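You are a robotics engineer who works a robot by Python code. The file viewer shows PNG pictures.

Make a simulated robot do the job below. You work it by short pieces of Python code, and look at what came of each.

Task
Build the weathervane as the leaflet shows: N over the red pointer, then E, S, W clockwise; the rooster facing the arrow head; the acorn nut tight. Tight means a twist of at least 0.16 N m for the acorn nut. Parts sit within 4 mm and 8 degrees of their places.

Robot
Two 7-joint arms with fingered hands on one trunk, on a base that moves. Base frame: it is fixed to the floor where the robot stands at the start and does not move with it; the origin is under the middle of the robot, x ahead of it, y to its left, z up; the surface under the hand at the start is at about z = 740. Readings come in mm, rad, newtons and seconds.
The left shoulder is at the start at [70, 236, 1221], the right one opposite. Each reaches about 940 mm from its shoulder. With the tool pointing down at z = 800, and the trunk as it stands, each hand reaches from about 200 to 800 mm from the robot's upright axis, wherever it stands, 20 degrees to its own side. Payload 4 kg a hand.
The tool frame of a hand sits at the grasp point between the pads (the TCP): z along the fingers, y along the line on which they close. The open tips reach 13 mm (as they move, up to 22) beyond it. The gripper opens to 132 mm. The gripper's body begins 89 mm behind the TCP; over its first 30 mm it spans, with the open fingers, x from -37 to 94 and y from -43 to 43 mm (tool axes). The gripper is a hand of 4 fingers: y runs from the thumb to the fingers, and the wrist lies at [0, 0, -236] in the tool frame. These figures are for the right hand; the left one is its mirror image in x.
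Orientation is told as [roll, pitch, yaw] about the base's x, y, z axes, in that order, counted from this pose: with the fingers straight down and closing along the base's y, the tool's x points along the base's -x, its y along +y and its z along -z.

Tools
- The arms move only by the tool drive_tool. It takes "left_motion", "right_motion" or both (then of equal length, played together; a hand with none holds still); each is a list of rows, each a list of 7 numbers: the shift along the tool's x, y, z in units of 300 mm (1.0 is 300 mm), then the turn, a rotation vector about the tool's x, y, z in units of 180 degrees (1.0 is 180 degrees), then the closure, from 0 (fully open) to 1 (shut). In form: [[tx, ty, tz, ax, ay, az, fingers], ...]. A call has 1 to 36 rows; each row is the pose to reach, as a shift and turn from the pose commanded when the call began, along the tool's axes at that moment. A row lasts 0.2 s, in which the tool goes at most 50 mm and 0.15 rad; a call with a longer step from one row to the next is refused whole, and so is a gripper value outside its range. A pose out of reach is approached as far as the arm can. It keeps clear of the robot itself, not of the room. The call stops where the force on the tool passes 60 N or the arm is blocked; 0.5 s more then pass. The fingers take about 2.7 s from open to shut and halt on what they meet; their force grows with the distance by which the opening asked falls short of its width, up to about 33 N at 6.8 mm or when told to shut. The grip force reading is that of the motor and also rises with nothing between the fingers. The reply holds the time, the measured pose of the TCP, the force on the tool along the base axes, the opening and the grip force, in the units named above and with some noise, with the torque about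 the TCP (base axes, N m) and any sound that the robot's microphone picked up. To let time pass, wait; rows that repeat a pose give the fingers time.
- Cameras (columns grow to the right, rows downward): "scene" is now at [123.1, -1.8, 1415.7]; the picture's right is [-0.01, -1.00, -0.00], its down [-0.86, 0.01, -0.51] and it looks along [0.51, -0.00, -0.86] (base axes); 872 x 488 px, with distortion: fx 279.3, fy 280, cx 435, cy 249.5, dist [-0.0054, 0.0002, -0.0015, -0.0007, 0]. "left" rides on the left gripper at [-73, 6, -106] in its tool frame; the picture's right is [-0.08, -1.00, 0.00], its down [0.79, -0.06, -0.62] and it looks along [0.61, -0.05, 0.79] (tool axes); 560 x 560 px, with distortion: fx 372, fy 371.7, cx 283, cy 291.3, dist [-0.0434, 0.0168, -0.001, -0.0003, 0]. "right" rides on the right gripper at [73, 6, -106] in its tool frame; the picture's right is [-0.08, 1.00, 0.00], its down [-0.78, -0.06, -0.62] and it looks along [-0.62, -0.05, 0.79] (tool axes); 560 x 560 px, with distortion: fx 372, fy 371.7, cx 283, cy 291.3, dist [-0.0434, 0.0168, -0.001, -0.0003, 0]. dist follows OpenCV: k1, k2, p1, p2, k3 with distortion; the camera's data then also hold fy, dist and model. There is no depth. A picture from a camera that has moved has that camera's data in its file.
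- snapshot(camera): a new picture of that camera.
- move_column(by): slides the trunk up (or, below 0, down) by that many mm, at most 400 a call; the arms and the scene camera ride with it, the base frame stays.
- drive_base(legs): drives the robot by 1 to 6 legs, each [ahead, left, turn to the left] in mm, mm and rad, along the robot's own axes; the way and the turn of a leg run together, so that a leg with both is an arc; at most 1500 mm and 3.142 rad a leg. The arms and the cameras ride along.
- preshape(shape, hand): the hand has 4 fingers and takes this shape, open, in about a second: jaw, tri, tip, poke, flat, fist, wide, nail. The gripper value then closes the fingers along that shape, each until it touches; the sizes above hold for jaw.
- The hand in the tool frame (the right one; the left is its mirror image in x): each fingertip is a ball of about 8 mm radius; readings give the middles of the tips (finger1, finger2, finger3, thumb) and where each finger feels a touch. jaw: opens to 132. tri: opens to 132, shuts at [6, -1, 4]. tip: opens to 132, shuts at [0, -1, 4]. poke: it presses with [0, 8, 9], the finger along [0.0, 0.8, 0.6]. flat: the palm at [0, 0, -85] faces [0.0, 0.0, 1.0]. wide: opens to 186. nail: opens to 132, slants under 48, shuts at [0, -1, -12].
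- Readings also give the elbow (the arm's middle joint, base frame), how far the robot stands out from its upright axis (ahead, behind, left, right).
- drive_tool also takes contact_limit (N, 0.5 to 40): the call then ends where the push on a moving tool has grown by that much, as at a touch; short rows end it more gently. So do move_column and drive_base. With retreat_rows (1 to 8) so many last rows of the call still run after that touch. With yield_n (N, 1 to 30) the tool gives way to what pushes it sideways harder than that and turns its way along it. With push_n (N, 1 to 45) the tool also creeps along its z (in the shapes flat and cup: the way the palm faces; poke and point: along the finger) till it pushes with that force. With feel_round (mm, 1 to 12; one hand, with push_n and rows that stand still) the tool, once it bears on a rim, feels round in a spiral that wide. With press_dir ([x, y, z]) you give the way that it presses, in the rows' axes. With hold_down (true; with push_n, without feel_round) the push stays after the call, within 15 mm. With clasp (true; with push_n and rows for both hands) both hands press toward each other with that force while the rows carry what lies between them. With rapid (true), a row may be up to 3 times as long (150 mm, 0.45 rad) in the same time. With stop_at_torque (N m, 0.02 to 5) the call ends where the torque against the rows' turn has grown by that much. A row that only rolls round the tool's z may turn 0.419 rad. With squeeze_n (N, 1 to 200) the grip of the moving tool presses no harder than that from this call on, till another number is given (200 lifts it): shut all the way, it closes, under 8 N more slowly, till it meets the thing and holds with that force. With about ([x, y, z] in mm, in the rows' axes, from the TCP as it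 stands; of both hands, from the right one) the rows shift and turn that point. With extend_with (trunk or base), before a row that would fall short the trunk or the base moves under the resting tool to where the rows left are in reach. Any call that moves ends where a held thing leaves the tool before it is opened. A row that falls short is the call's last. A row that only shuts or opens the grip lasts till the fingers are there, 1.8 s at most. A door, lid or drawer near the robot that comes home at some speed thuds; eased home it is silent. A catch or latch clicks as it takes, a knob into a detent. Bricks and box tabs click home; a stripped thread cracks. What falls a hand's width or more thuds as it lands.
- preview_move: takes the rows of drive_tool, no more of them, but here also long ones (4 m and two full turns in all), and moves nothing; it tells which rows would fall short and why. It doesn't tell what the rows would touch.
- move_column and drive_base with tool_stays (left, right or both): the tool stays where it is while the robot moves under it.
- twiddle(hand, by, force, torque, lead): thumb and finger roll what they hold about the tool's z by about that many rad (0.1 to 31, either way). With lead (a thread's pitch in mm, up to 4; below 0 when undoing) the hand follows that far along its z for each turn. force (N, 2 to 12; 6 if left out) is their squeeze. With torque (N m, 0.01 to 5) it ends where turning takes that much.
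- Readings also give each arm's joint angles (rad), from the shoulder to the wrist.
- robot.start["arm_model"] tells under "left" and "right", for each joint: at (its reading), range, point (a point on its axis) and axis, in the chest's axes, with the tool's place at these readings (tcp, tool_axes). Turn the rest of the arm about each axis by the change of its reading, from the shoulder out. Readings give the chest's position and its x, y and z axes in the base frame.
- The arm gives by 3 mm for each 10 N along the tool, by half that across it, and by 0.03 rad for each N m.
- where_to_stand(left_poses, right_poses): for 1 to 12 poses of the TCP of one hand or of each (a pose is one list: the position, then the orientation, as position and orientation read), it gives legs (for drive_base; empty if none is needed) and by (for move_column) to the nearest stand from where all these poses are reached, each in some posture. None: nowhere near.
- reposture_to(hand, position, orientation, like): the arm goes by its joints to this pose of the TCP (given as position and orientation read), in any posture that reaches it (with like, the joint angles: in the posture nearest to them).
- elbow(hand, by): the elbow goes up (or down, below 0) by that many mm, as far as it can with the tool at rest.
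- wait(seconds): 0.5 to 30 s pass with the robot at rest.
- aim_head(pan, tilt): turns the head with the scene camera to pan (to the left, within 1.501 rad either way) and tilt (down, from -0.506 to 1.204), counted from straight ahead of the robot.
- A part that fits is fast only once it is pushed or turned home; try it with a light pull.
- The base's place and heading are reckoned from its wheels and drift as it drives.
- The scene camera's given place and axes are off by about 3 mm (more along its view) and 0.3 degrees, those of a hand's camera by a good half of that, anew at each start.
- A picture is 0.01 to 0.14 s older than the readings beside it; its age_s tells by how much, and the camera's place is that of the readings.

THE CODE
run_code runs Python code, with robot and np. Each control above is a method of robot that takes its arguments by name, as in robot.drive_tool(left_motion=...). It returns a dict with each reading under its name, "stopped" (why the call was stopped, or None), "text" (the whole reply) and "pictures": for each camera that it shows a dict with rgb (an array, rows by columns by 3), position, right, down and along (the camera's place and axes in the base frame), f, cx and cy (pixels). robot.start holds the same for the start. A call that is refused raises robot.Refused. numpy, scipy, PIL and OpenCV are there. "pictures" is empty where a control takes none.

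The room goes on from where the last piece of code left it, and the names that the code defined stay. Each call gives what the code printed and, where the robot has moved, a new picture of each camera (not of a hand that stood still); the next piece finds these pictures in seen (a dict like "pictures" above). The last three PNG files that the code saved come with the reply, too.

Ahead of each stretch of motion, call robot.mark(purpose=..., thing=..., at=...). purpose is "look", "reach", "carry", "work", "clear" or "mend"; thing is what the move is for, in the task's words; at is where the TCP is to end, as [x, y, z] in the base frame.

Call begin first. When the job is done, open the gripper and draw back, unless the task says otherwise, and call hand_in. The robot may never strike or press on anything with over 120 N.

Request:
begin()

```text
The code runs in /workdir/runs/start0.
clock: 0.0
left_position: [478.5, 84.4, 978.4]
left_orientation: [0.003, 0.001, 0.0]
left_contact_force: [-0.2, 0.4, 0.3]
left_torque: [0.0, -0.01, 0.05]
left_width: 131.7
left_grip_force: 0.1
left_shape: jaw
left_fingertips: [[-22.4, 74.2, 5.0], [0.2, 73.9, 5.2], [23.2, 73.7, 4.9], [-0.6, -75.9, 4.1]]
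left_joint angles: [1.916, 0.435, -1.775, 1.909, -1.414, 0.274, -1.677]
left_elbow: [379.9, 351.3, 1323.0]
right_position: [536.0, -314.7, 1004.4]
right_orientation: [0.001, 0.0, 0.001]
right_contact_force: [-0.1, -0.8, -1.1]
right_torque: [-0.03, 0.01, 0.02]
right_width: 131.8
right_grip_force: 0.0
right_shape: jaw
right_fingertips: [[22.8, 74.0, 5.0], [0.7, 73.7, 5.1], [-23.1, 73.8, 4.1], [0.4, -75.6, 4.3]]
right_joint angles: [2.098, 0.838, -2.03, 1.731, -1.463, 0.328, 0.831]
right_elbow: [298.6, -474.2, 1335.8]
trunk travel left (down, up): [-700.0, 240.0]
robot x, y, heading: [2.6, 2.3, -0.002]
stands out: [591.0, 288.0, 420.0, 558.0]
chest position: [3.5, -0.8, 1220.3]
chest axes: [[1.0, 0.0, -0.0038], [0.0, 1.0, 0.0008], [0.0038, -0.0008, 1.0]]
head pan, tilt: [-0.01, 1.03]
at 0 s; pictures: scene, right, left
```

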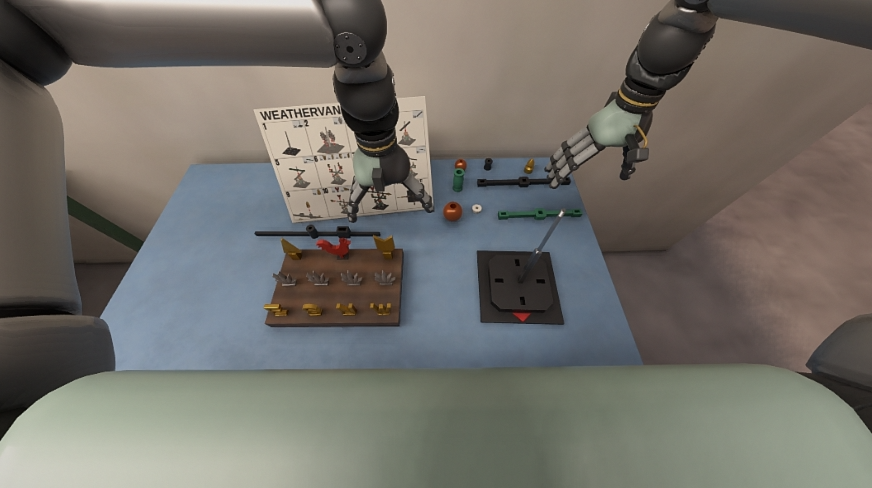

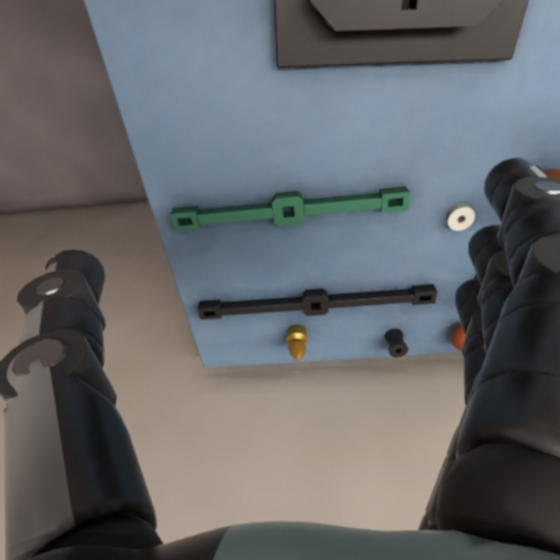

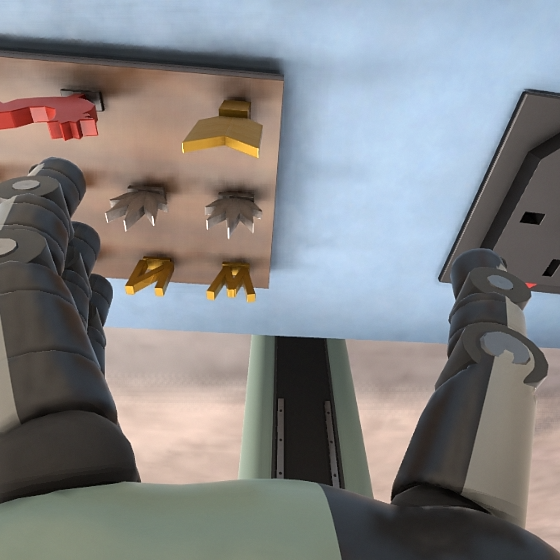

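```python
import cv2, os, json
from PIL import Image
print(robot.start.keys())
P=robot.start['pictures']
for k,v in P.items():
    print(k,{kk:(vv if kk!='rgb' else vv.shape) for kk,vv in v.items()})
print(robot.start['arm_model'])
def crop(img,box,s,name):
    x0,y0,x1,y1=box
    c=img[y0:y1,x0:x1]
    c=cv2.resize(c,None,fx=s,fy=s,interpolation=cv2.INTER_CUBIC)
    Image.fromarray(c).save(name)
crop(P['scene']['rgb'],(240,85,450,235),6,'a.png')
crop(P['scene']['rgb'],(240,215,420,335),7,'b.png')
crop(P['scene']['rgb'],(430,145,600,335),6,'c.png')
print([m for m in dir(robot) if not m.startswith('_')])
```

```text
dict_keys(['stopped', 'text', 'clock', 'left_position', 'left_orientation', 'left_contact_force', 'left_torque', 'left_width', 'left_grip_force', 'left_shape', 'left_fingertips', 'left_joint angles', 'left_elbow', 'right_position', 'right_orientation', 'right_contact_force', 'right_torque', 'right_width', 'right_grip_force', 'right_shape', 'right_fingertips', 'right_joint angles', 'right_elbow', 'trunk travel left (down, up)', 'robot x, y, heading', 'stands out', 'chest position', 'chest axes', 'head pan, tilt', 'pictures', 'arm_model'])
scene {'position': array([ 123.1,   -1.8, 1415.7]), 'right': array([-9.9e-03, -1.0e+00, -7.0e-04]), 'down': array([-0.8593,  0.0089, -0.5115]), 'along': array([ 0.5114, -0.0044, -0.8593]), 'f': 279.3, 'cx': 435.0, 'cy': 249.5, 'fy': 280.0, 'dist': array([-0.0054,  0.0002, -0.0015, -0.0007,  0.    ]), 'model': 'radial', 'age_s': 0.081, 'rgb': (488, 872, 3)}
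right {'position': array([ 461.8, -307.3, 1111.4]), 'right': array([0.0781, 0.9969, 0.0012]), 'down': array([ 0.7854, -0.0623,  0.6159]), 'along': array([ 0.6141, -0.0471, -0.7879]), 'f': 372.0, 'cx': 283.0, 'cy': 291.3, 'fy': 371.7, 'dist': array([-0.0434,  0.0168, -0.001 , -0.0003,  0.    ]), 'model': 'radial', 'age_s': 0.106, 'rgb': (560, 560, 3)}
left {'position': array([ 550.4,   90.8, 1085.2]), 'right': array([ 0.0761, -0.9971, -0.0011]), 'down': array([-0.7836, -0.0605,  0.6183]), 'along': array([-0.6166, -0.0462, -0.7859]), 'f': 372.0, 'cx': 283.0, 'cy': 291.3, 'fy': 371.7, 'dist': array([-0.0434,  0.0168, -0.001 , -0.0003,  0.    ]), 'model': 'radial', 'age_s': 0.095, 'rgb': (560, 560, 3)}
{'left': {'at': [1.91602, 0.43441, -1.77552, 1.90922, -1.41354, 0.27314, -1.67709], 'range': [[-1.15192, 2.96706], [-0.40143, 2.56563], [-2.56563, 2.56563], [0.03491, 2.51327], [-1.46608, 1.46608], [-2.00713, 2.00713], [-3.00197, 3.00197]], 'point': [[65.4, 163.2, 0.4], [65.4, 236.5, 0.3], [154.2, 280.4, 32.6], [375.8, 354.9, 106.4], [447.3, 84.2, 73.2], [468.8, 86.4, -2.2], [469.2, 86.4, -57.2]], 'axis': [[0.0, -1.0, 0.0008], [-0.342, 0.0007, 0.9397], [-0.8524, -0.4212, -0.3099], [0.2544, 0.1837, -0.9495], [-0.9557, -0.1025, -0.2759], [-0.1063, 0.9943, -0.0011], [-0.0065, 0.0004, 1.0]], 'slides': [False, False, False, False, False, False, False], 'tcp': [470.4, 86.3, -238.6], 'tool_axes': [[-1.0, -0.0002, -0.0065], [-0.0002, 1.0, -0.0004], [0.0065, -0.0004, -1.0]]}, 'right': {'at': [2.09701, 0.83828, -2.02912, 1.73084, -1.46224, 0.32795, 0.83078], 'range': [[-1.15192, 2.96706], [-0.40143, 2.56563], [-2.56563, 2.56563], [0.03491, 2.51327], [-1.46608, 1.46608], [-2.00713, 2.00713], [-3.00197, 3.00197]], 'point': [[65.4, -161.3, 0.7], [65.4, -234.6, 0.7], [125.5, -312.0, 36.0],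 [290.9, -473.9, 116.9], [508.0, -294.9, 99.6], [527.1, -312.0, 25.5], [527.5, -312.0, -29.5]], 'axis': [[0.0, -1.0, 0.0008], [0.5055, -0.0007, -0.8628], [0.577, -0.7432, 0.3387], [-0.1696, 0.2966, 0.9398], [0.697, -0.6381, 0.3272], [0.6743, 0.7385, 0.0039], [0.0066, -0.0008, -1.0]], 'slides': [False, False, False, False, False, False, False], 'tcp': [528.7, -312.1, -210.9], 'tool_axes': [[-1.0, -0.0001, -0.0066], [-0.0001, 1.0, -0.0008], [0.0066, -0.0008, -1.0]]}}
['Refused', 'start']
at 0 s; pictures: a.png, b.png, c.png
```

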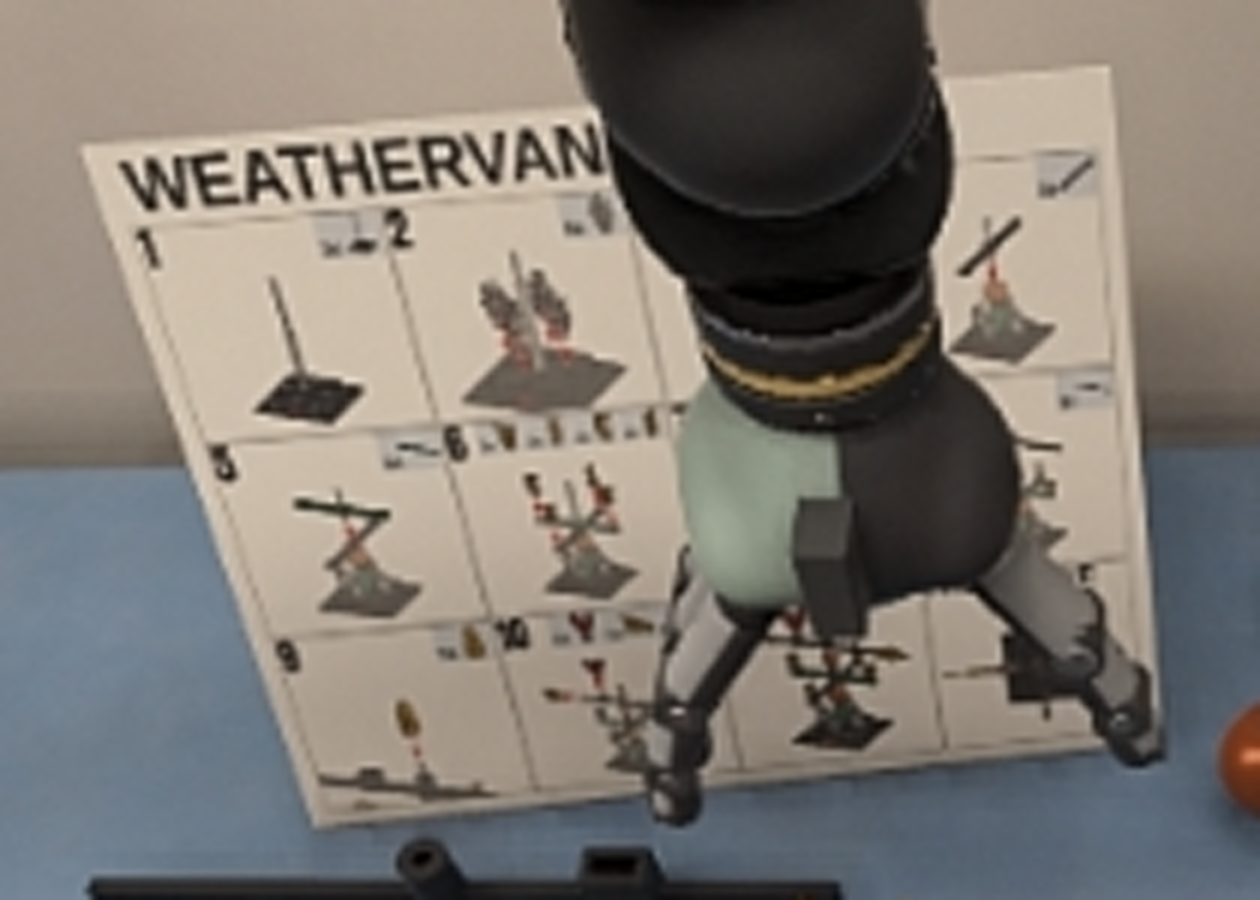

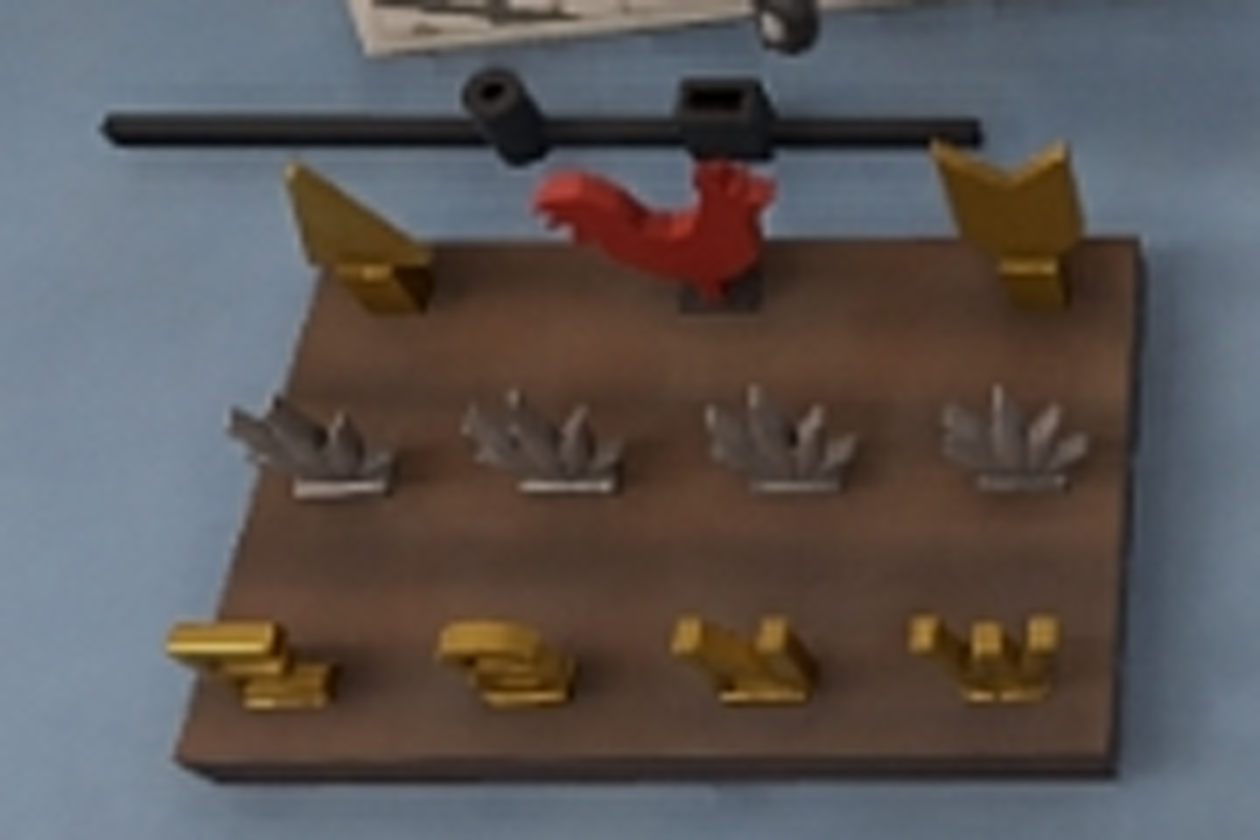

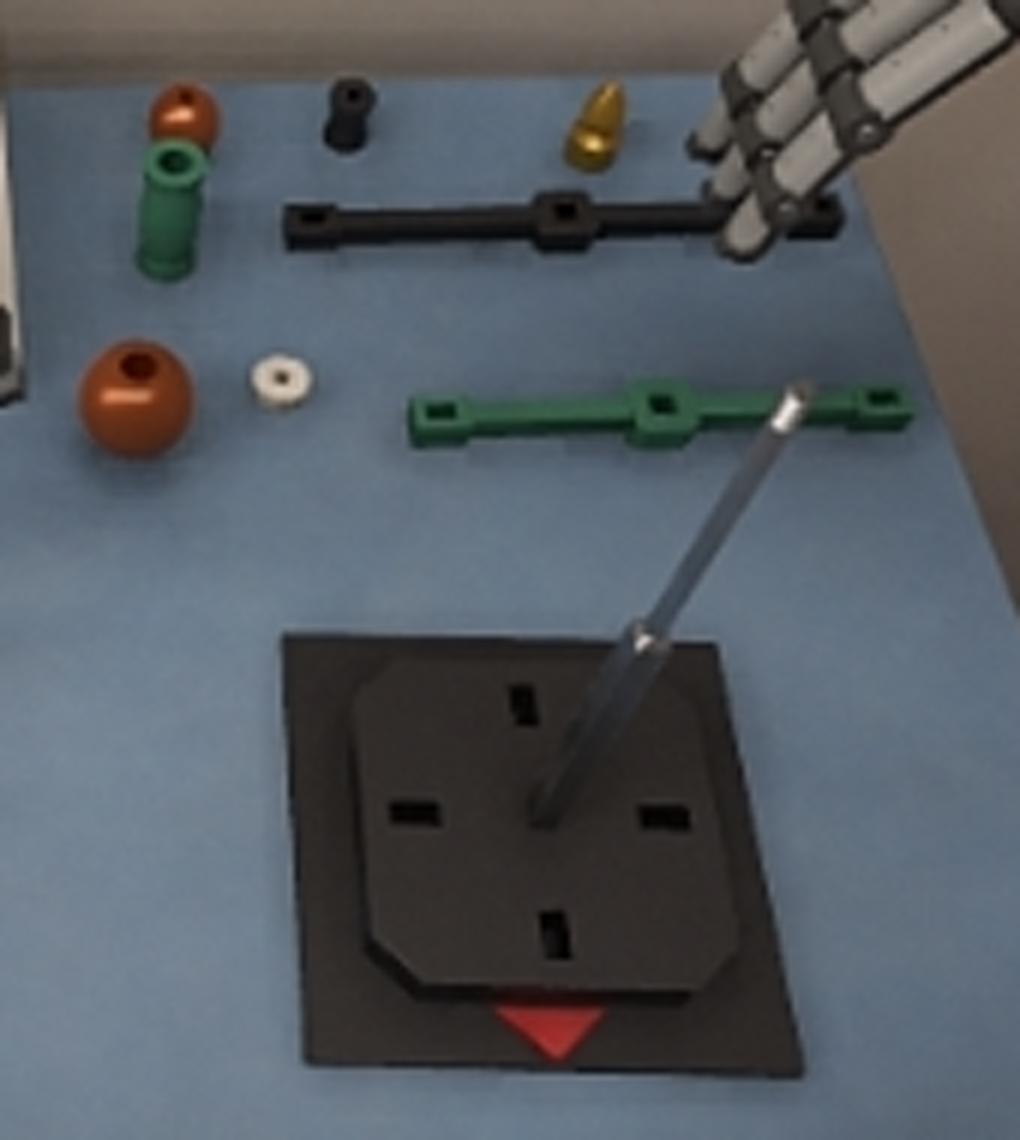

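```python
from scipy.spatial.transform import Rotation as Rot, Slerp
from scipy.optimize import least_squares
np.set_printoptions(precision=2,suppress=True,linewidth=160)
R0=np.diag([-1.,1,-1])
def Rof(o): return Rot.from_euler('xyz',o).as_matrix()@R0
def oof(R): return Rot.from_matrix(R@R0).as_euler('xyz')
def camR(c):
    M=np.array([c['right'],c['down'],c['along']],float).T
    U,_,Vt=np.linalg.svd(M); return U@Vt
def Kof(c): return np.array([[c['f'],0,c['cx']],[0,c['fy'],c['cy']],[0,0,1.]])
def proj(c,X):
    X=np.atleast_2d(np.array(X,float)); Y=(X-c['position'])@camR(c)
    x=Y[:,0]/Y[:,2]; y=Y[:,1]/Y[:,2]; k1,k2,p1,p2,k3=c['dist']; r2=x*x+y*y
    d=1+k1*r2+k2*r2**2+k3*r2**3
    xd=x*d+2*p1*x*y+p2*(r2+2*x*x); yd=y*d+p1*(r2+2*y*y)+2*p2*x*y
    return np.stack([c['f']*xd+c['cx'],c['fy']*yd+c['cy']],1)
def ray(c,uv):
    p=cv2.undistortPoints(np.array([[uv]],float),Kof(c),np.array(c['dist'],float))[0,0]
    d=camR(c)@np.array([p[0],p[1],1]); return d/np.linalg.norm(d)
def bp(c,uv,z):
    d=ray(c,uv); return c['position']+d*(z-c['position'][2])/d[2]
def bpl(c,uv,p0,n):
    d=ray(c,uv); n=np.array(n,float); return c['position']+d*np.dot(np.array(p0)-c['position'],n)/np.dot(d,n)
def tri(*obs):
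    A=np.zeros((3,3));b=np.zeros(3)
    for c,uv in obs:
        d=ray(c,uv); M=np.eye(3)-np.outer(d,d); w=1
        A+=M;b+=M@c['position']
    X=np.linalg.solve(A,b)
    return X,[float(np.round(np.linalg.norm(proj(c,X)[0]-uv),1)) for c,uv in obs]
def view(c,box,s,name,pts=None,grid=True,gamma=1.0,lines=None):
    img=c['rgb'] if isinstance(c,dict) else c
    x0,y0,x1,y1=[int(v) for v in box]
    x0=max(x0,0);y0=max(y0,0);x1=min(x1,img.shape[1]);y1=min(y1,img.shape[0])
    a=img[y0:y1,x0:x1]
    if gamma!=1: a=(255*(a/255.)**gamma).astype(np.uint8)
    a=cv2.resize(a,None,fx=s,fy=s,interpolation=cv2.INTER_CUBIC).copy()
    T=lambda u,v:(int(round((u-x0+.5)*s-.5)),int(round((v-y0+.5)*s-.5)))
    if grid:
        st=10 if s>=4 else (20 if s>=2 else 50)
        for u in range((x0//st+1)*st,x1,st):
            X=T(u,0)[0]; cv2.line(a,(X,0),(X,8),(255,255,0),1); cv2.putText(a,str(u),(X-12,20),0,0.38,(255,255,0),1)
            for v in range((y0//st+1)*st,y1,st): cv2.circle(a,T(u,v),1,(255,255,0),-1)
        for v in range((y0//st+1)*st,y1,st):
            Y=T(0,v)[1]; cv2.line(a,(0,Y),(8,Y),(255,255,0),1); cv2.putText(a,str(v),(10,Y+4),0,0.38,(255,255,0),1)
    if pts is not None:
        for u,v in pts: cv2.drawMarker(a,T(u,v),(255,0,255),cv2.MARKER_CROSS,9,1)
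    if lines is not None:
        for L in lines:
            cv2.polylines(a,[np.array([T(u,v) for u,v in L],np.int32)],False,(0,255,255),1,cv2.LINE_AA)
    if name: Image.fromarray(a).save(name)
    return a
S0=P['scene'];RR0=P['right'];L0=P['left']
def cc(u,v,x0,y0,s): return ((u+.5)/s-.5+x0,(v+.5)/s-.5+y0)
C=lambda u,v:cc(u,v,430,145,6)
B=lambda u,v:cc(u,v,240,215,7)
A=lambda u,v:cc(u,v,240,85,6)
print('washer',tri((S0,C(281,378)),(RR0,(461,218.5))))
print('green hub',tri((S0,C(661,404)),(RR0,(289,211.5))))
print('green L',tri((S0,C(440,411)),(RR0,(395,202))))
print('green R',tri((S0,C(882,397)),(RR0,(185,221))))
print('black hub',tri((S0,C(565,210)),(RR0,(315.5,303))))
print('spacer',tri((S0,C(352,95)),(RR0,(398,350))))
print('nut tip',tri((S0,C(612,83)),(RR0,(298,360))))
print('plate c1',tri((S0,C(283,633)),(RR0,(512,59)),(L0,(526,91))))
print('plate c2',tri((S0,C(718,644)),(RR0,(279,67))))
print('rack c',tri((S0,B(1140,238)),(L0,(283,75))),tri((S0,B(1112,760)),(L0,(270,288))))
print('slot left',tri((S0,C(414,812)),(L0,(533,218))))
print('slot far',tri((S0,C(523,704)),(RR0,(410,2))))
for n,uv in dict(bl=A(315,828),br=A(1165,745)).items(): print(n,bp(S0,uv,740))
for n,uv in dict(a=C(414,812),b=C(523,704),c=C(663,817),d=C(554,934),rod=C(541,820)).items(): print(n,bp(S0,uv,762))
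for n,uv in dict(l1=B(342,480),l2=B(570,478),l3=B(797,478),l4=B(1025,475),E=B(290,695),S=B(527,693),N=B(765,690),W=B(1005,690),head=B(395,300),ro=B(722,298),tail=B(1038,297)).items(): print(n,bp(S0,uv,762))
view(L0,(0,40,300,320),4,'a.png')
view(RR0,(160,170,490,380),4,'b.png')
```

```text
washer (array([ 657.56, -131.78,  757.24]), [0.7, 2.0])
green hub (array([ 628.56, -312.88,  771.37]), [0.6, 1.9])
green L (array([ 629.57, -206.41,  765.43]), [0.7, 2.2])
green R (array([ 624.89, -415.61,  781.17]), [0.4, 1.3])
black hub (array([ 756.77, -289.08,  767.5 ]), [1.5, 3.9])
spacer (array([ 838.06, -183.2 ,  775.34]), [0.9, 2.2])
nut tip (array([ 820.92, -315.9 ,  797.76]), [0.9, 2.2])
plate c1 (array([ 512.14, -116.72,  749.7 ]), [1.9, 1.2, 7.3])
plate c2 (array([ 501.1 , -313.87,  763.22]), [0.4, 1.2])
rack c (array([508.77,  85.06, 773.18]), [1.1, 3.9]) (array([308.38,  84.14, 771.76]), [1.1, 2.3])
slot left (array([ 411.95, -160.11,  772.97]), [1.9, 6.0])
slot far (array([ 465.19, -216.28,  776.21]), [0.6, 2.1])
bl [622.64 420.68 740.  ]
br [671.    -2.89 740.  ]
a [ 420.01 -167.08  762.  ]
b [ 471.53 -221.91  762.  ]
c [ 416.44 -273.01  762.  ]
d [ 364.8  -217.72  762.  ]
rod [ 415.67 -220.72  762.  ]
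l1 [416.26 368.7  762.  ]
l2 [416.37 285.9  762.  ]
l3 [415.65 203.33 762.  ]
l4 [416.06 120.55 762.  ]
E [336.27 366.04 762.  ]
S [336.34 284.86 762.  ]
N [336.71 203.39 762.  ]
W [335.96 121.06 762.  ]
head [491.01 367.58 762.  ]
ro [490.79 242.43 762.  ]
tail [490.09 121.44 762.  ]
at 0 s; pictures: a.png, b.png
```

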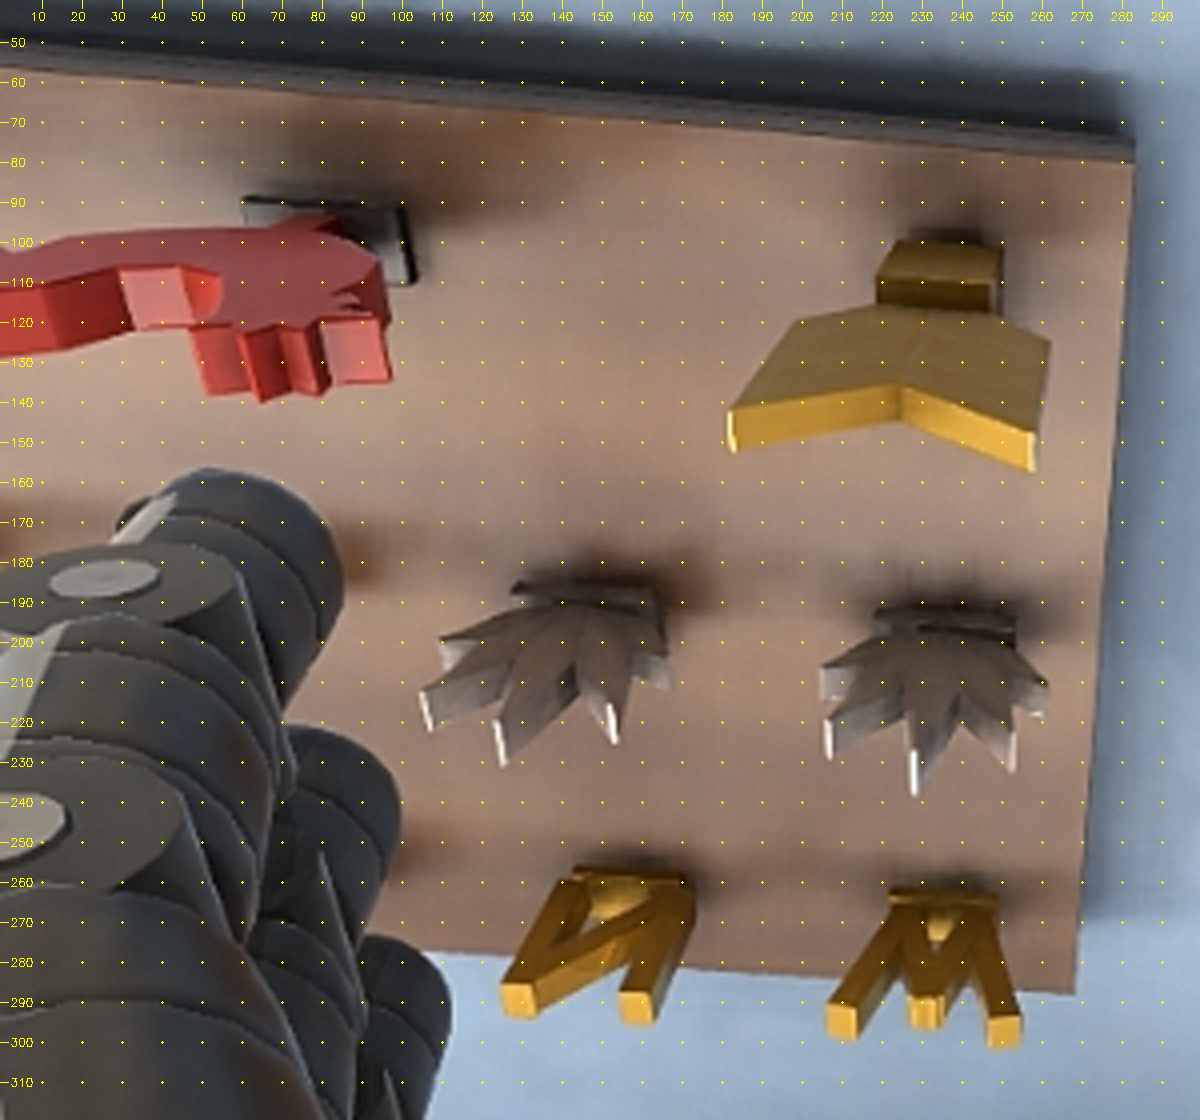

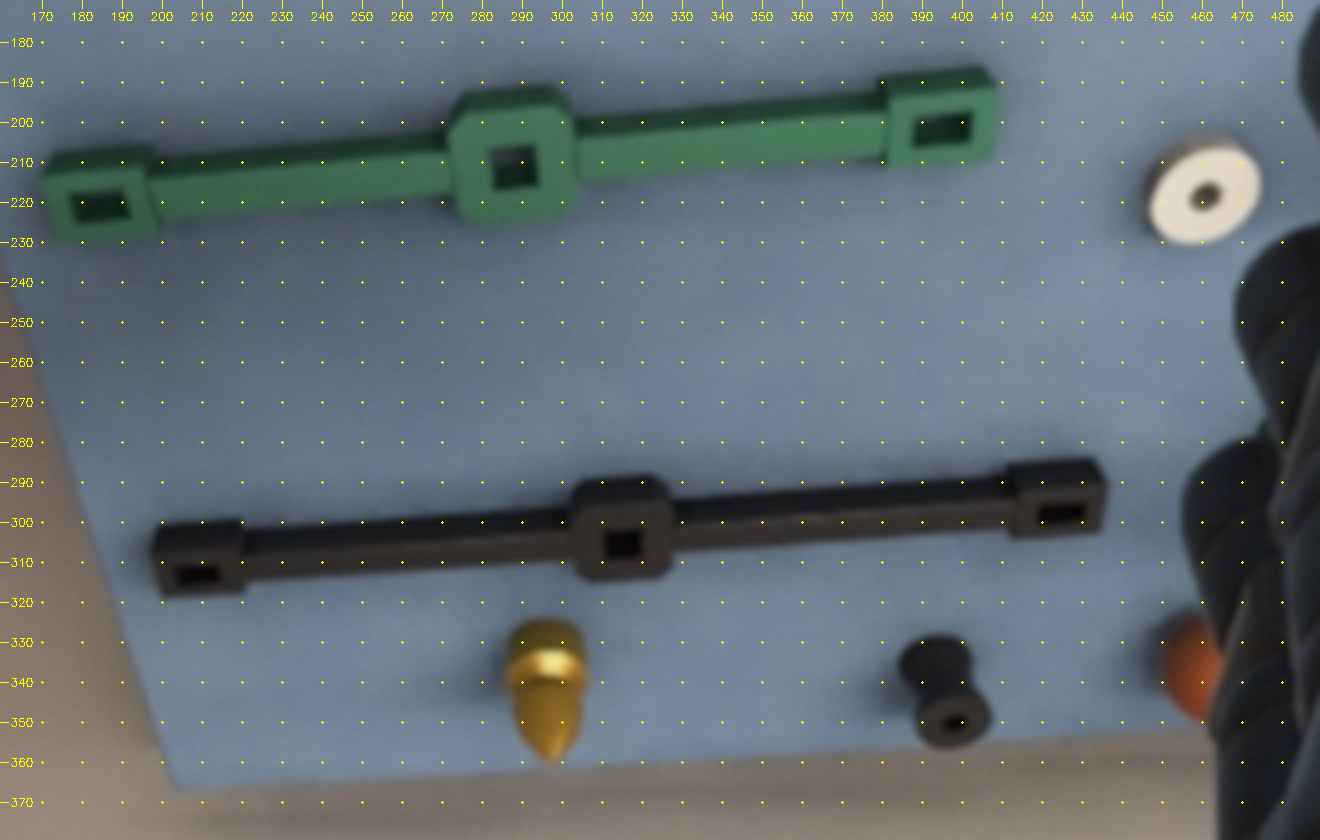

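```python
bl=bp(S0,A(315,828),745); br=bp(S0,A(1165,745),745)
u=(br-bl)/np.linalg.norm(br-bl)
tl=bpl(S0,A(83,145),bl,u); tr=bpl(S0,A(1110,66),br,u)
print(bl,br,tl,tr,np.linalg.norm(tl-bl),np.linalg.norm(br-bl))
print('rod top',bpl(S0,C(797,392),[408,-216,0],[0,1,0]),bpl(S0,C(797,392),[408,-216,0],[1,0,0]))
print('sq top',bpl(S0,C(645,638),[408,-216,0],[0,1,0]),bpl(S0,C(645,638),[408,-216,0],[1,0,0]))
print('edge',bp(L0,(300,337),745),bp(L0,(440,343),745))
AM=robot.start['arm_model']
last=dict(robot.start)
def fk(h,q,st=None):
    st=st or last
    m=AM[h]; R=np.eye(3); t=np.zeros(3); pts=[]
    for i in range(7):
        a=np.array(m['axis'][i]);a=a/np.linalg.norm(a);p=np.array(m['point'][i])
        pts.append(R@p+t)
        Ri=Rot.from_rotvec(a*(q[i]-m['at'][i])).as_matrix()
        t=R@(p-Ri@p)+t; R=R@Ri
    Cc=np.array(st['chest axes']).T; c0=np.array(st['chest position'])
    return Cc@(R@np.array(m['tcp'])+t)+c0, Cc@R@np.array(m['tool_axes']).T, np.array([Cc@p+c0 for p in pts])
def ik(h,p,R,q0=None,st=None,n=1):
    rg=np.array(AM[h]['range']); best=None
    q0=np.array(q0 if q0 is not None else (st or last)[h+'_joint angles'],float)
    mid=rg.mean(1);half=(rg[:,1]-rg[:,0])/2
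    rs=np.random.RandomState(0)
    for k in range(n):
        qi=np.clip(q0+(rs.randn(7)*0.8 if k else 0),rg[:,0]+1e-3,rg[:,1]-1e-3)
        def f(q):
            a,b,_=fk(h,q,st)
            return np.r_[a-p,200*Rot.from_matrix(b@R.T).as_rotvec(),1.5*((q-mid)/half)**4]
        r=least_squares(f,qi,bounds=(rg[:,0],rg[:,1]),max_nfev=60)
        if best is None or r.cost<best.cost: best=r
    return best.x,float(np.linalg.norm(best.fun[:6]))
def pose(h,st=None):
    st=st or last
    return np.array(st[h+'_position'],float),Rof(st[h+'_orientation'])
def Rz(d): return Rot.from_euler('z',d,degrees=True).as_matrix()
def Ry(d): return Rot.from_euler('y',d,degrees=True).as_matrix()
def Rx(d): return Rot.from_euler('x',d,degrees=True).as_matrix()
def HR(h,yaw,tilt=0):
    # tilt>0: wrist leans toward the camera's side
    return Rz(yaw)@R0@Ry(-tilt if h=='right' else tilt)
for h in ('left','right'):
    print(fk(h,last[h+'_joint angles'])[0],last[h+'_position'])
    R=HR(h,0,20); print(h,-236*R[:,2], R@np.array([73 if h=='right' else -73,6,-106]))
```

```text
[618.94 417.56 745.  ] [666.95  -2.88 745.  ] [ 769.16  434.71 1006.08] [858.11  18.95 983.54] 301.70080134219216 423.17006018679234
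rod top [ 413.96 -216.   1051.16] [ 408.   -211.61 1058.63]
sq top [ 414.14 -216.    917.07] [ 408.   -211.48  927.58]
edge [210.34  43.23 745.  ] [ 212.75 -142.26  745.  ]
[472.95  85.81 980.18] [478.5, 84.4, 978.4]
left [ 80.72  -0.   221.77] [104.85   6.    74.64]
[ 531.26 -313.03 1007.33] [536.0, -314.7, 1004.4]
right [-80.72  -0.   221.77] [-104.85    6.     74.64]
at 0 s; pictures: none, as the robot has not moved
```

```python
from scipy.interpolate import PchipInterpolator
from scipy.spatial.transform import RotationSpline
def upd(r):
    for k,v in r.items():
        if k not in('pictures',): last[k]=v
    return r
def rows_of(p0,Ra,poses):
    return [list(map(float,np.r_[Ra.T@(p-p0)/300,Rot.from_matrix(Ra.T@R).as_rotvec()/np.pi,np.clip(g,0,1)])) for p,R,g in poses]
grip={'left':0.,'right':0.}
def path(h,wps,v=40,w=0.125,n=None,rnd=0.35,start=None):
    # wps: (pos,R,closure); rounded corners, eased ends
    p0,Ra=start if start is not None else pose(h)
    Ps=[p0]+[np.array(a[0],float) for a in wps]; Rs=[Ra]+[a[1] for a in wps]; G=[grip[h]]
    for a in wps: G.append(a[2] if len(a)>2 and a[2] is not None else G[-1])
    L=[max(np.linalg.norm(Ps[i+1]-Ps[i])/v,Rot.from_matrix(Rs[i].T@Rs[i+1]).magnitude()/w,1e-3) for i in range(len(wps))]
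    T=np.r_[0,np.cumsum(L)]; sl=Slerp(T,Rot.from_matrix(Rs)); Ps=np.array(Ps)
    lin=lambda t:np.array([np.interp(t,T,Ps[:,k]) for k in range(3)])
    def pos(t):
        for i in range(1,len(T)-1):
            r=min(rnd*L[i-1],rnd*L[i],1.5)
            if abs(t-T[i])<r:
                s=(t-T[i]+r)/(2*r); return (1-s)**2*lin(T[i]-r)+2*s*(1-s)*Ps[i]+s*s*lin(T[i]+r)
        return lin(t)
    N=n or int(np.ceil(T[-1]+1.5))
    wt=np.ones(N)
    if N>=3: wt[0]=wt[-1]=0.45
    if N>=6: wt[1]=wt[-2]=0.85
    ts=np.cumsum(wt)/wt.sum()*T[-1]; ts[-1]=T[-1]
    return [(pos(t),sl(min(t,T[-1])).as_matrix(),np.interp(t,T,G)) for t in ts]
def brief(r,hs):
    for h in hs:
        print(h,'p',np.array(r[h+'_position']),'o',np.degrees(r[h+'_orientation']),'F',r[h+'_contact_force'],'T',r[h+'_torque'],'w',r[h+'_width'],'g',r[h+'_grip_force'],'q',np.array(r[h+'_joint angles']))
    if r.get('stopped'): print('STOPPED',r['stopped'])
    known=('clock','left_','right_','trunk','robot x','stands out','chest','head pan')
    for l in r['text'].split('\n'):
        if not l.startswith(known) or 'touch' in l.split(':')[0]: print('  |',l)
def go(left=None,right=None,pre=False,v=40,w=0.125,hold=0,rnd=0.35,quiet=False,**kw):
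    d={h:x for h,x in(('left',left),('right',right)) if x is not None}
    N=max(len(path(h,x,v,w)) for h,x in d.items())
    m={}
    for h,x in d.items():
        ps=path(h,x,v,w,N,rnd); ps+= [ps[-1]]*hold
        m[h+'_motion']=rows_of(*pose(h),ps)
    if pre:
        r=robot.preview_move(**m); print(N,'rows:',r['text']); return r
    r=robot.drive_tool(**m,**kw); upd(r)
    for h in d: grip[h]=m[h+'_motion'][-1][6]
    if not quiet: brief(r,d)
    return r
def campose(h,p,R):
    sx=1 if h=='right' else -1
    c=dict(P[h]); c0=P[h]; p0,Ra=pose(h,robot.start)
    c['position']=p+R@(Ra.T@(c0['position']-p0))
    for k in('right','down','along'): c[k]=R@(Ra.T@c0[k])
    return c
pl=np.array([545,195,1005.]);Rl=HR('left',186,12)
c=campose('left',pl,Rl); print(c['position'],proj(c,[bl,br,tl,tr]))
W=[([500,140,1000],HR('left',93,0),0),(pl,Rl,0)]
go(left=W,pre=True)
print(ik('left',pl,Rl))
```

```text
[ 453.77  178.65 1094.59] [[485.89 161.55]
 [ 69.06 132.87]
 [501.18 471.15]
 [ 50.06 443.43]]
28 rows: left hand would fall short: row 27, 28 (row 27: joint 3, 7 at its end (1 is at the shoulder); short by 2.0 mm and 1.833 rad; another posture of the arm reaches the last pose; with extend_with the robot looks for a place from which the rows are in reach)
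left fingertips at the last pose, as now bent (base frame): [[530.0, 120.0, 996.0], [552.0, 123.0, 1001.0], [574.0, 125.0, 1005.0], [536.0, 272.0, 1001.0]]
(array([ 2.15, -0.27, -2.57,  2.51, -1.47, -0.82, -3.  ]), 185.41316101241298)
at 0 s; pictures: scene
```

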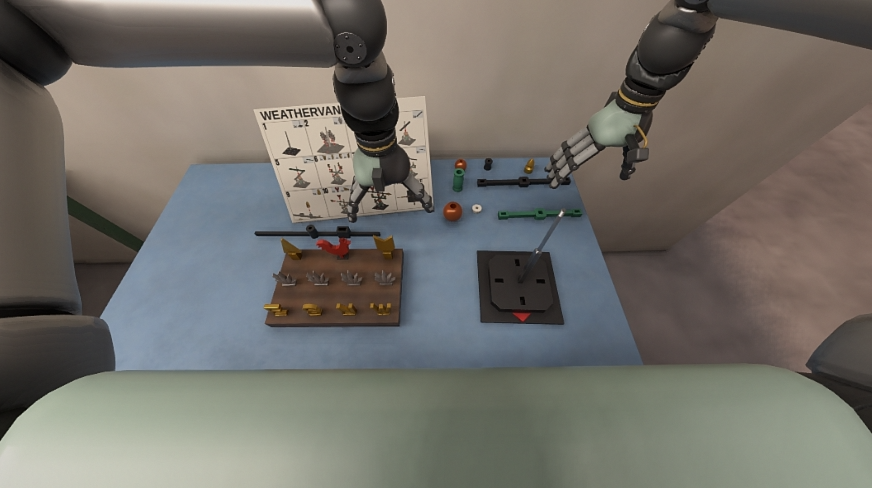

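```python
pl=np.array([555,165,990.]);Rl=HR('left',178,12)
c=campose('left',pl,Rl); print(c['position'],proj(c,[bl,br,tl,tr]))
W=[([517,125,990],HR('left',89,6),0),(pl,Rl,0)]
r=go(left=W,pre=True)
if 'fall short' not in r['text']:
    robot.mark(purpose='look',thing='leaflet',at=list(pl))
    r=go(left=W)
```

```text
[ 462.38  161.51 1079.59] [[554.6  133.86]
 [115.29 159.66]
 [610.65 478.55]
 [124.28 467.45]]
27 rows: every row is in reach
left fingertips at the last pose, as now bent (base frame): [[529.0, 93.0, 981.0], [552.0, 92.0, 986.0], [574.0, 91.0, 990.0], [557.0, 242.0, 986.0]]
left p [554.  165.8 991. ] o [  0.23  11.97 177.85] F [-0.2, -0.5, -0.3] T [0.01, -0.01, 0.03] w 131.7 g 0.0 q [ 2.06  0.61 -1.99  1.92 -1.25  0.14  1.24]
  | left joints allow a turn about the tool's z of: [4.363, -1.745]
at 6 s; pictures: scene, left
```

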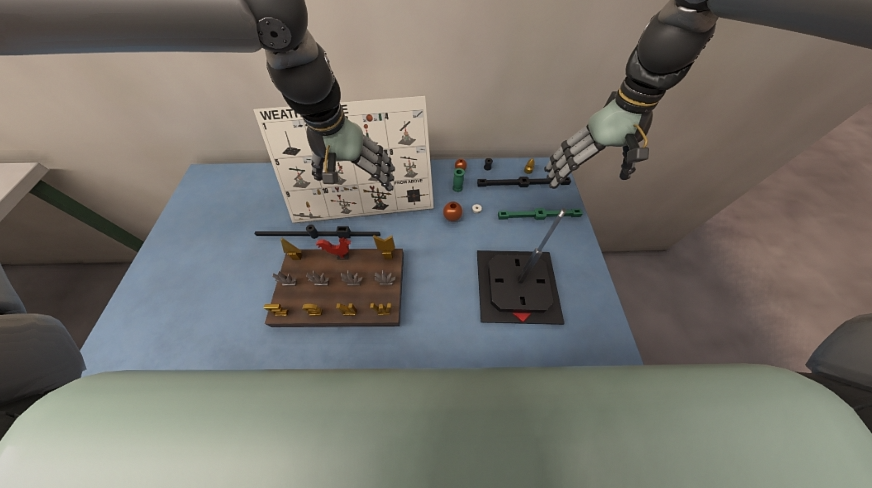

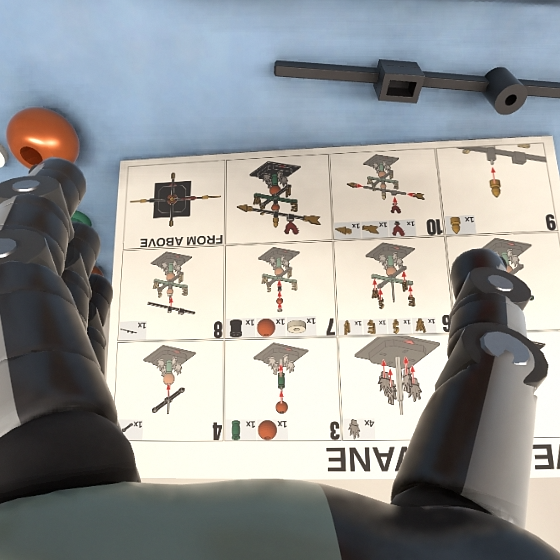

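```python
def snap(cam,n=1):
    cs=[]
    for i in range(n):
        r=robot.snapshot(camera=cam); cs.append(r['pictures'][cam])
    upd(r)
    c=dict(cs[-1]); c['rgb']=np.mean([x['rgb'].astype(float) for x in cs],0).round().astype(np.uint8)
    for k in('position','right','down','along'): c[k]=np.mean([x[k] for x in cs],0)
    c['spread']=np.std([x['position'] for x in cs],0)
    return c
L1=snap('left',4); print(L1['spread'],last['clock'])
S1=snap('scene',4); print(S1['spread'],S1['position'],S1['along'],S0['position'],S0['along'])
im=np.ascontiguousarray(L1['rgb'][::-1,::-1])
view(im,(110,115,450,325),4,'a.png',grid=False)
view(im,(0,310,240,430),6,'b.png',grid=False)
view(im,(220,305,450,420),6,'c.png',grid=False)
```

```text
[0. 0. 0.] 6.4
[0. 0. 0.] [ 123.1   -1.3 1415.3] [ 0.51 -0.   -0.86] [ 123.1   -1.8 1415.7] [ 0.51 -0.   -0.86]
at 6 s; pictures: a.png, b.png, c.png
```

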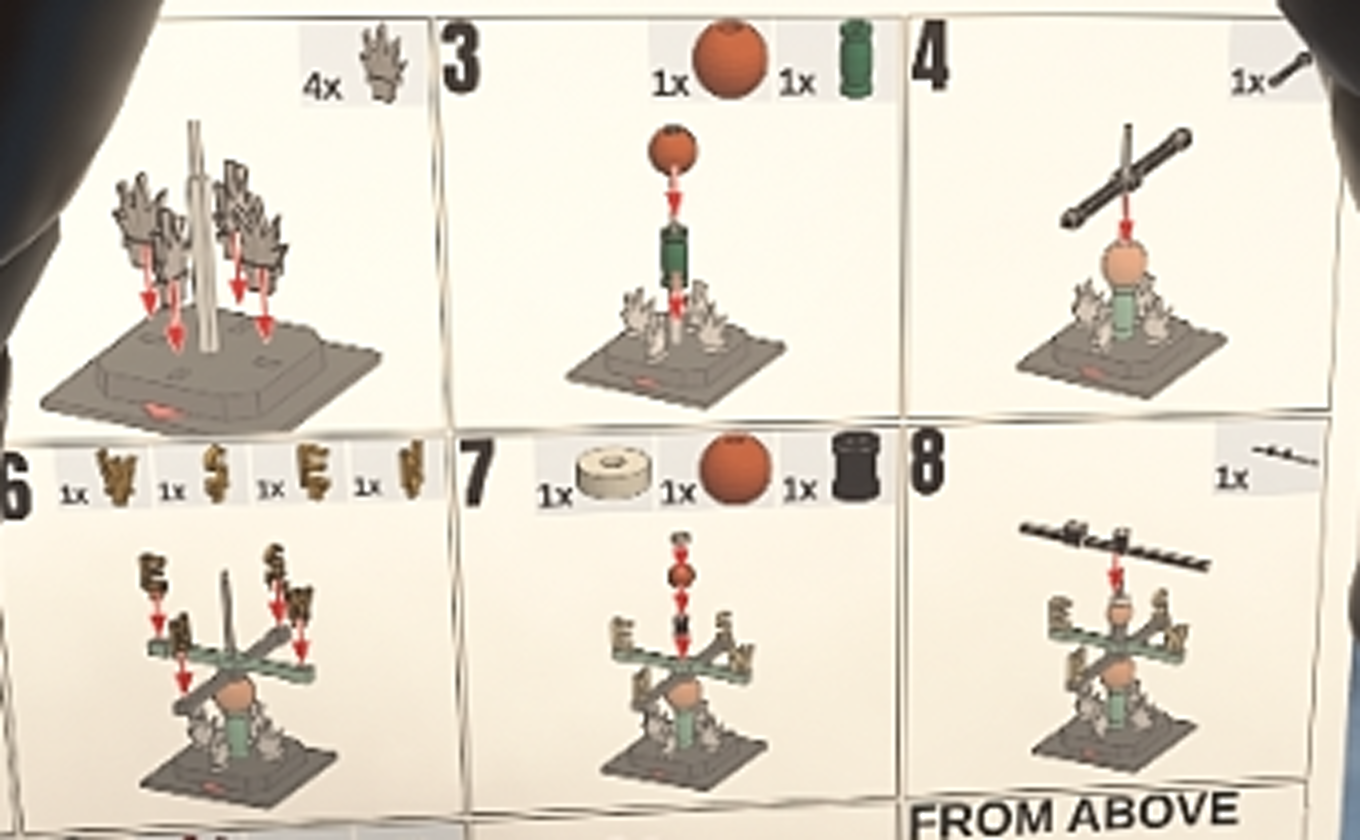

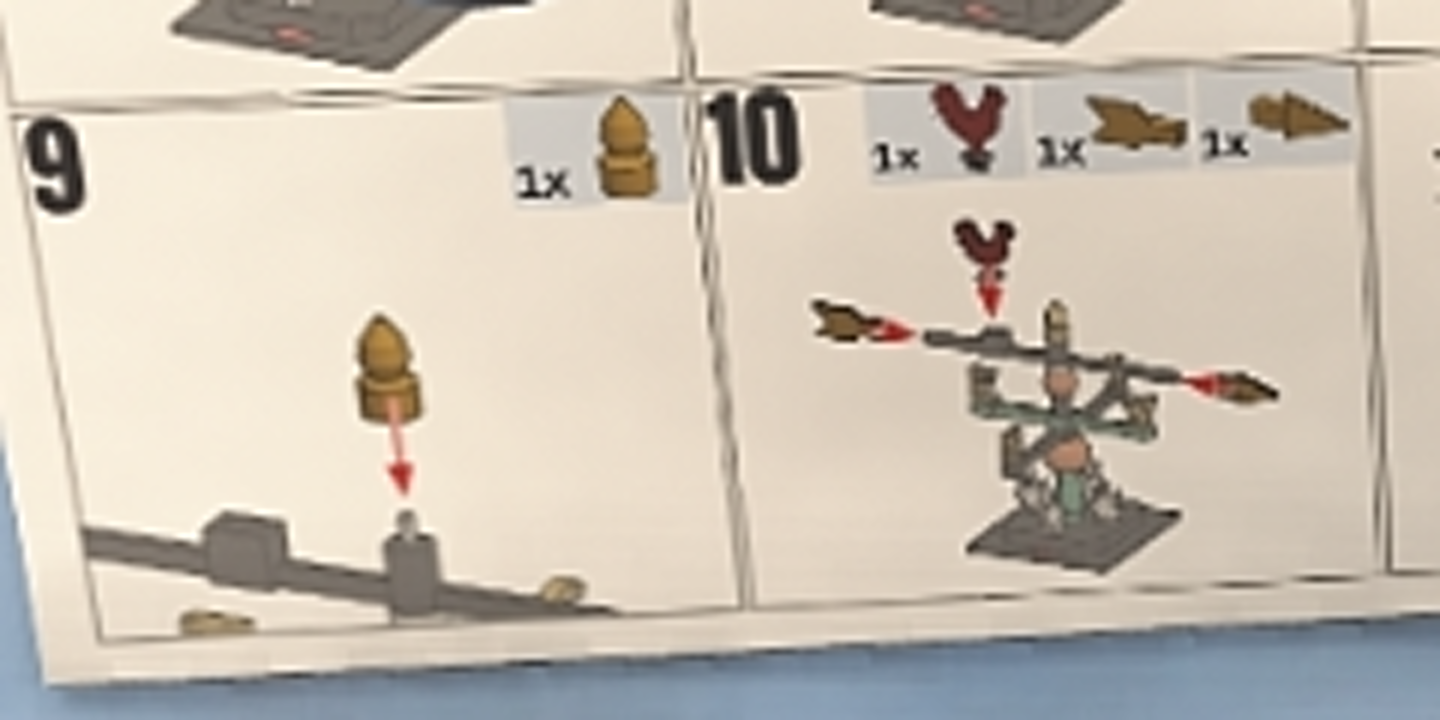

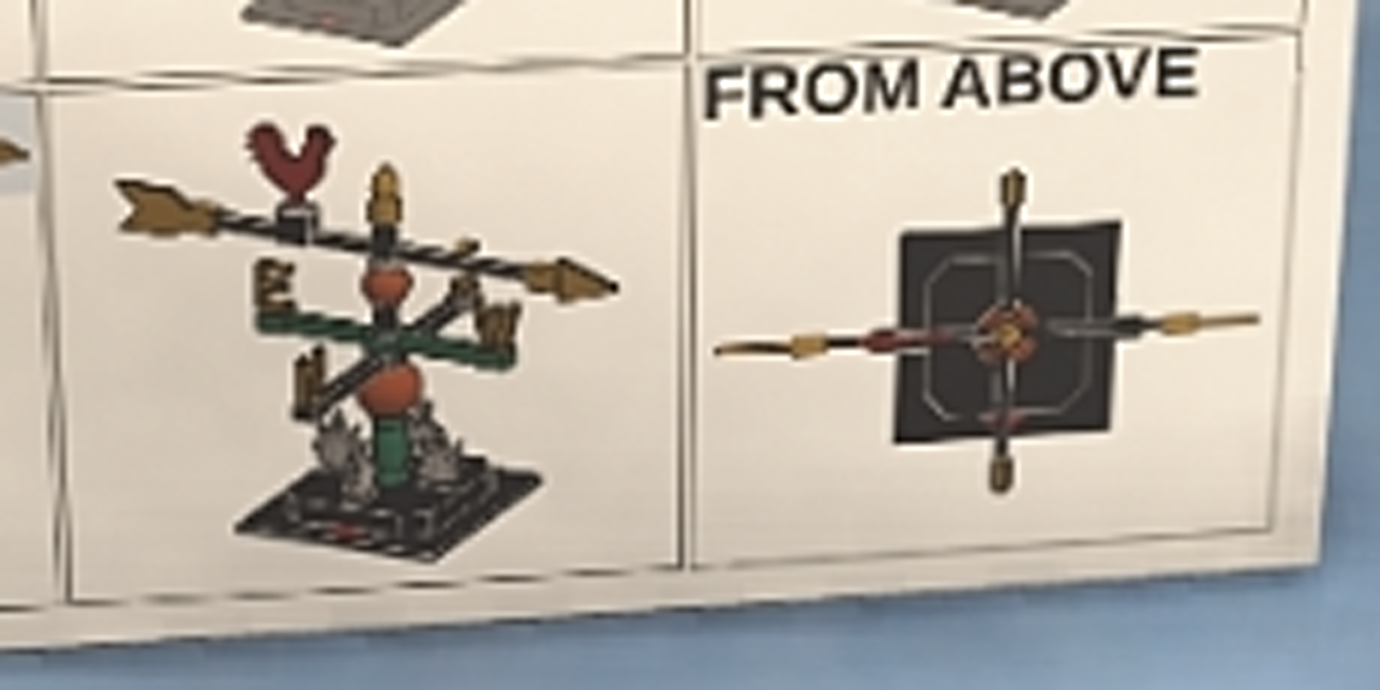

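```python
def lz(img,box,s):
    x0,y0,x1,y1=box
    return cv2.resize(img[y0:y1,x0:x1],None,fx=s,fy=s,interpolation=cv2.INTER_LANCZOS4)
Image.fromarray(lz(im,(118,222,224,305),12)).save('a.png')
Image.fromarray(np.hstack([lz(im,(255,258,305,305),13),lz(im,(365,252,415,299),13)])).save('b.png')
Image.fromarray(lz(im,(235,322,330,402),13)).save('c.png')
a=robot.snapshot(camera='left')['pictures']['left']['rgb'].astype(float);b=robot.snapshot(camera='left')['pictures']['left']['rgb'].astype(float)
print(np.abs(a-b).mean())
```

```text
13.857942176870749
at 6 s; pictures: a.png, b.png, c.png
```

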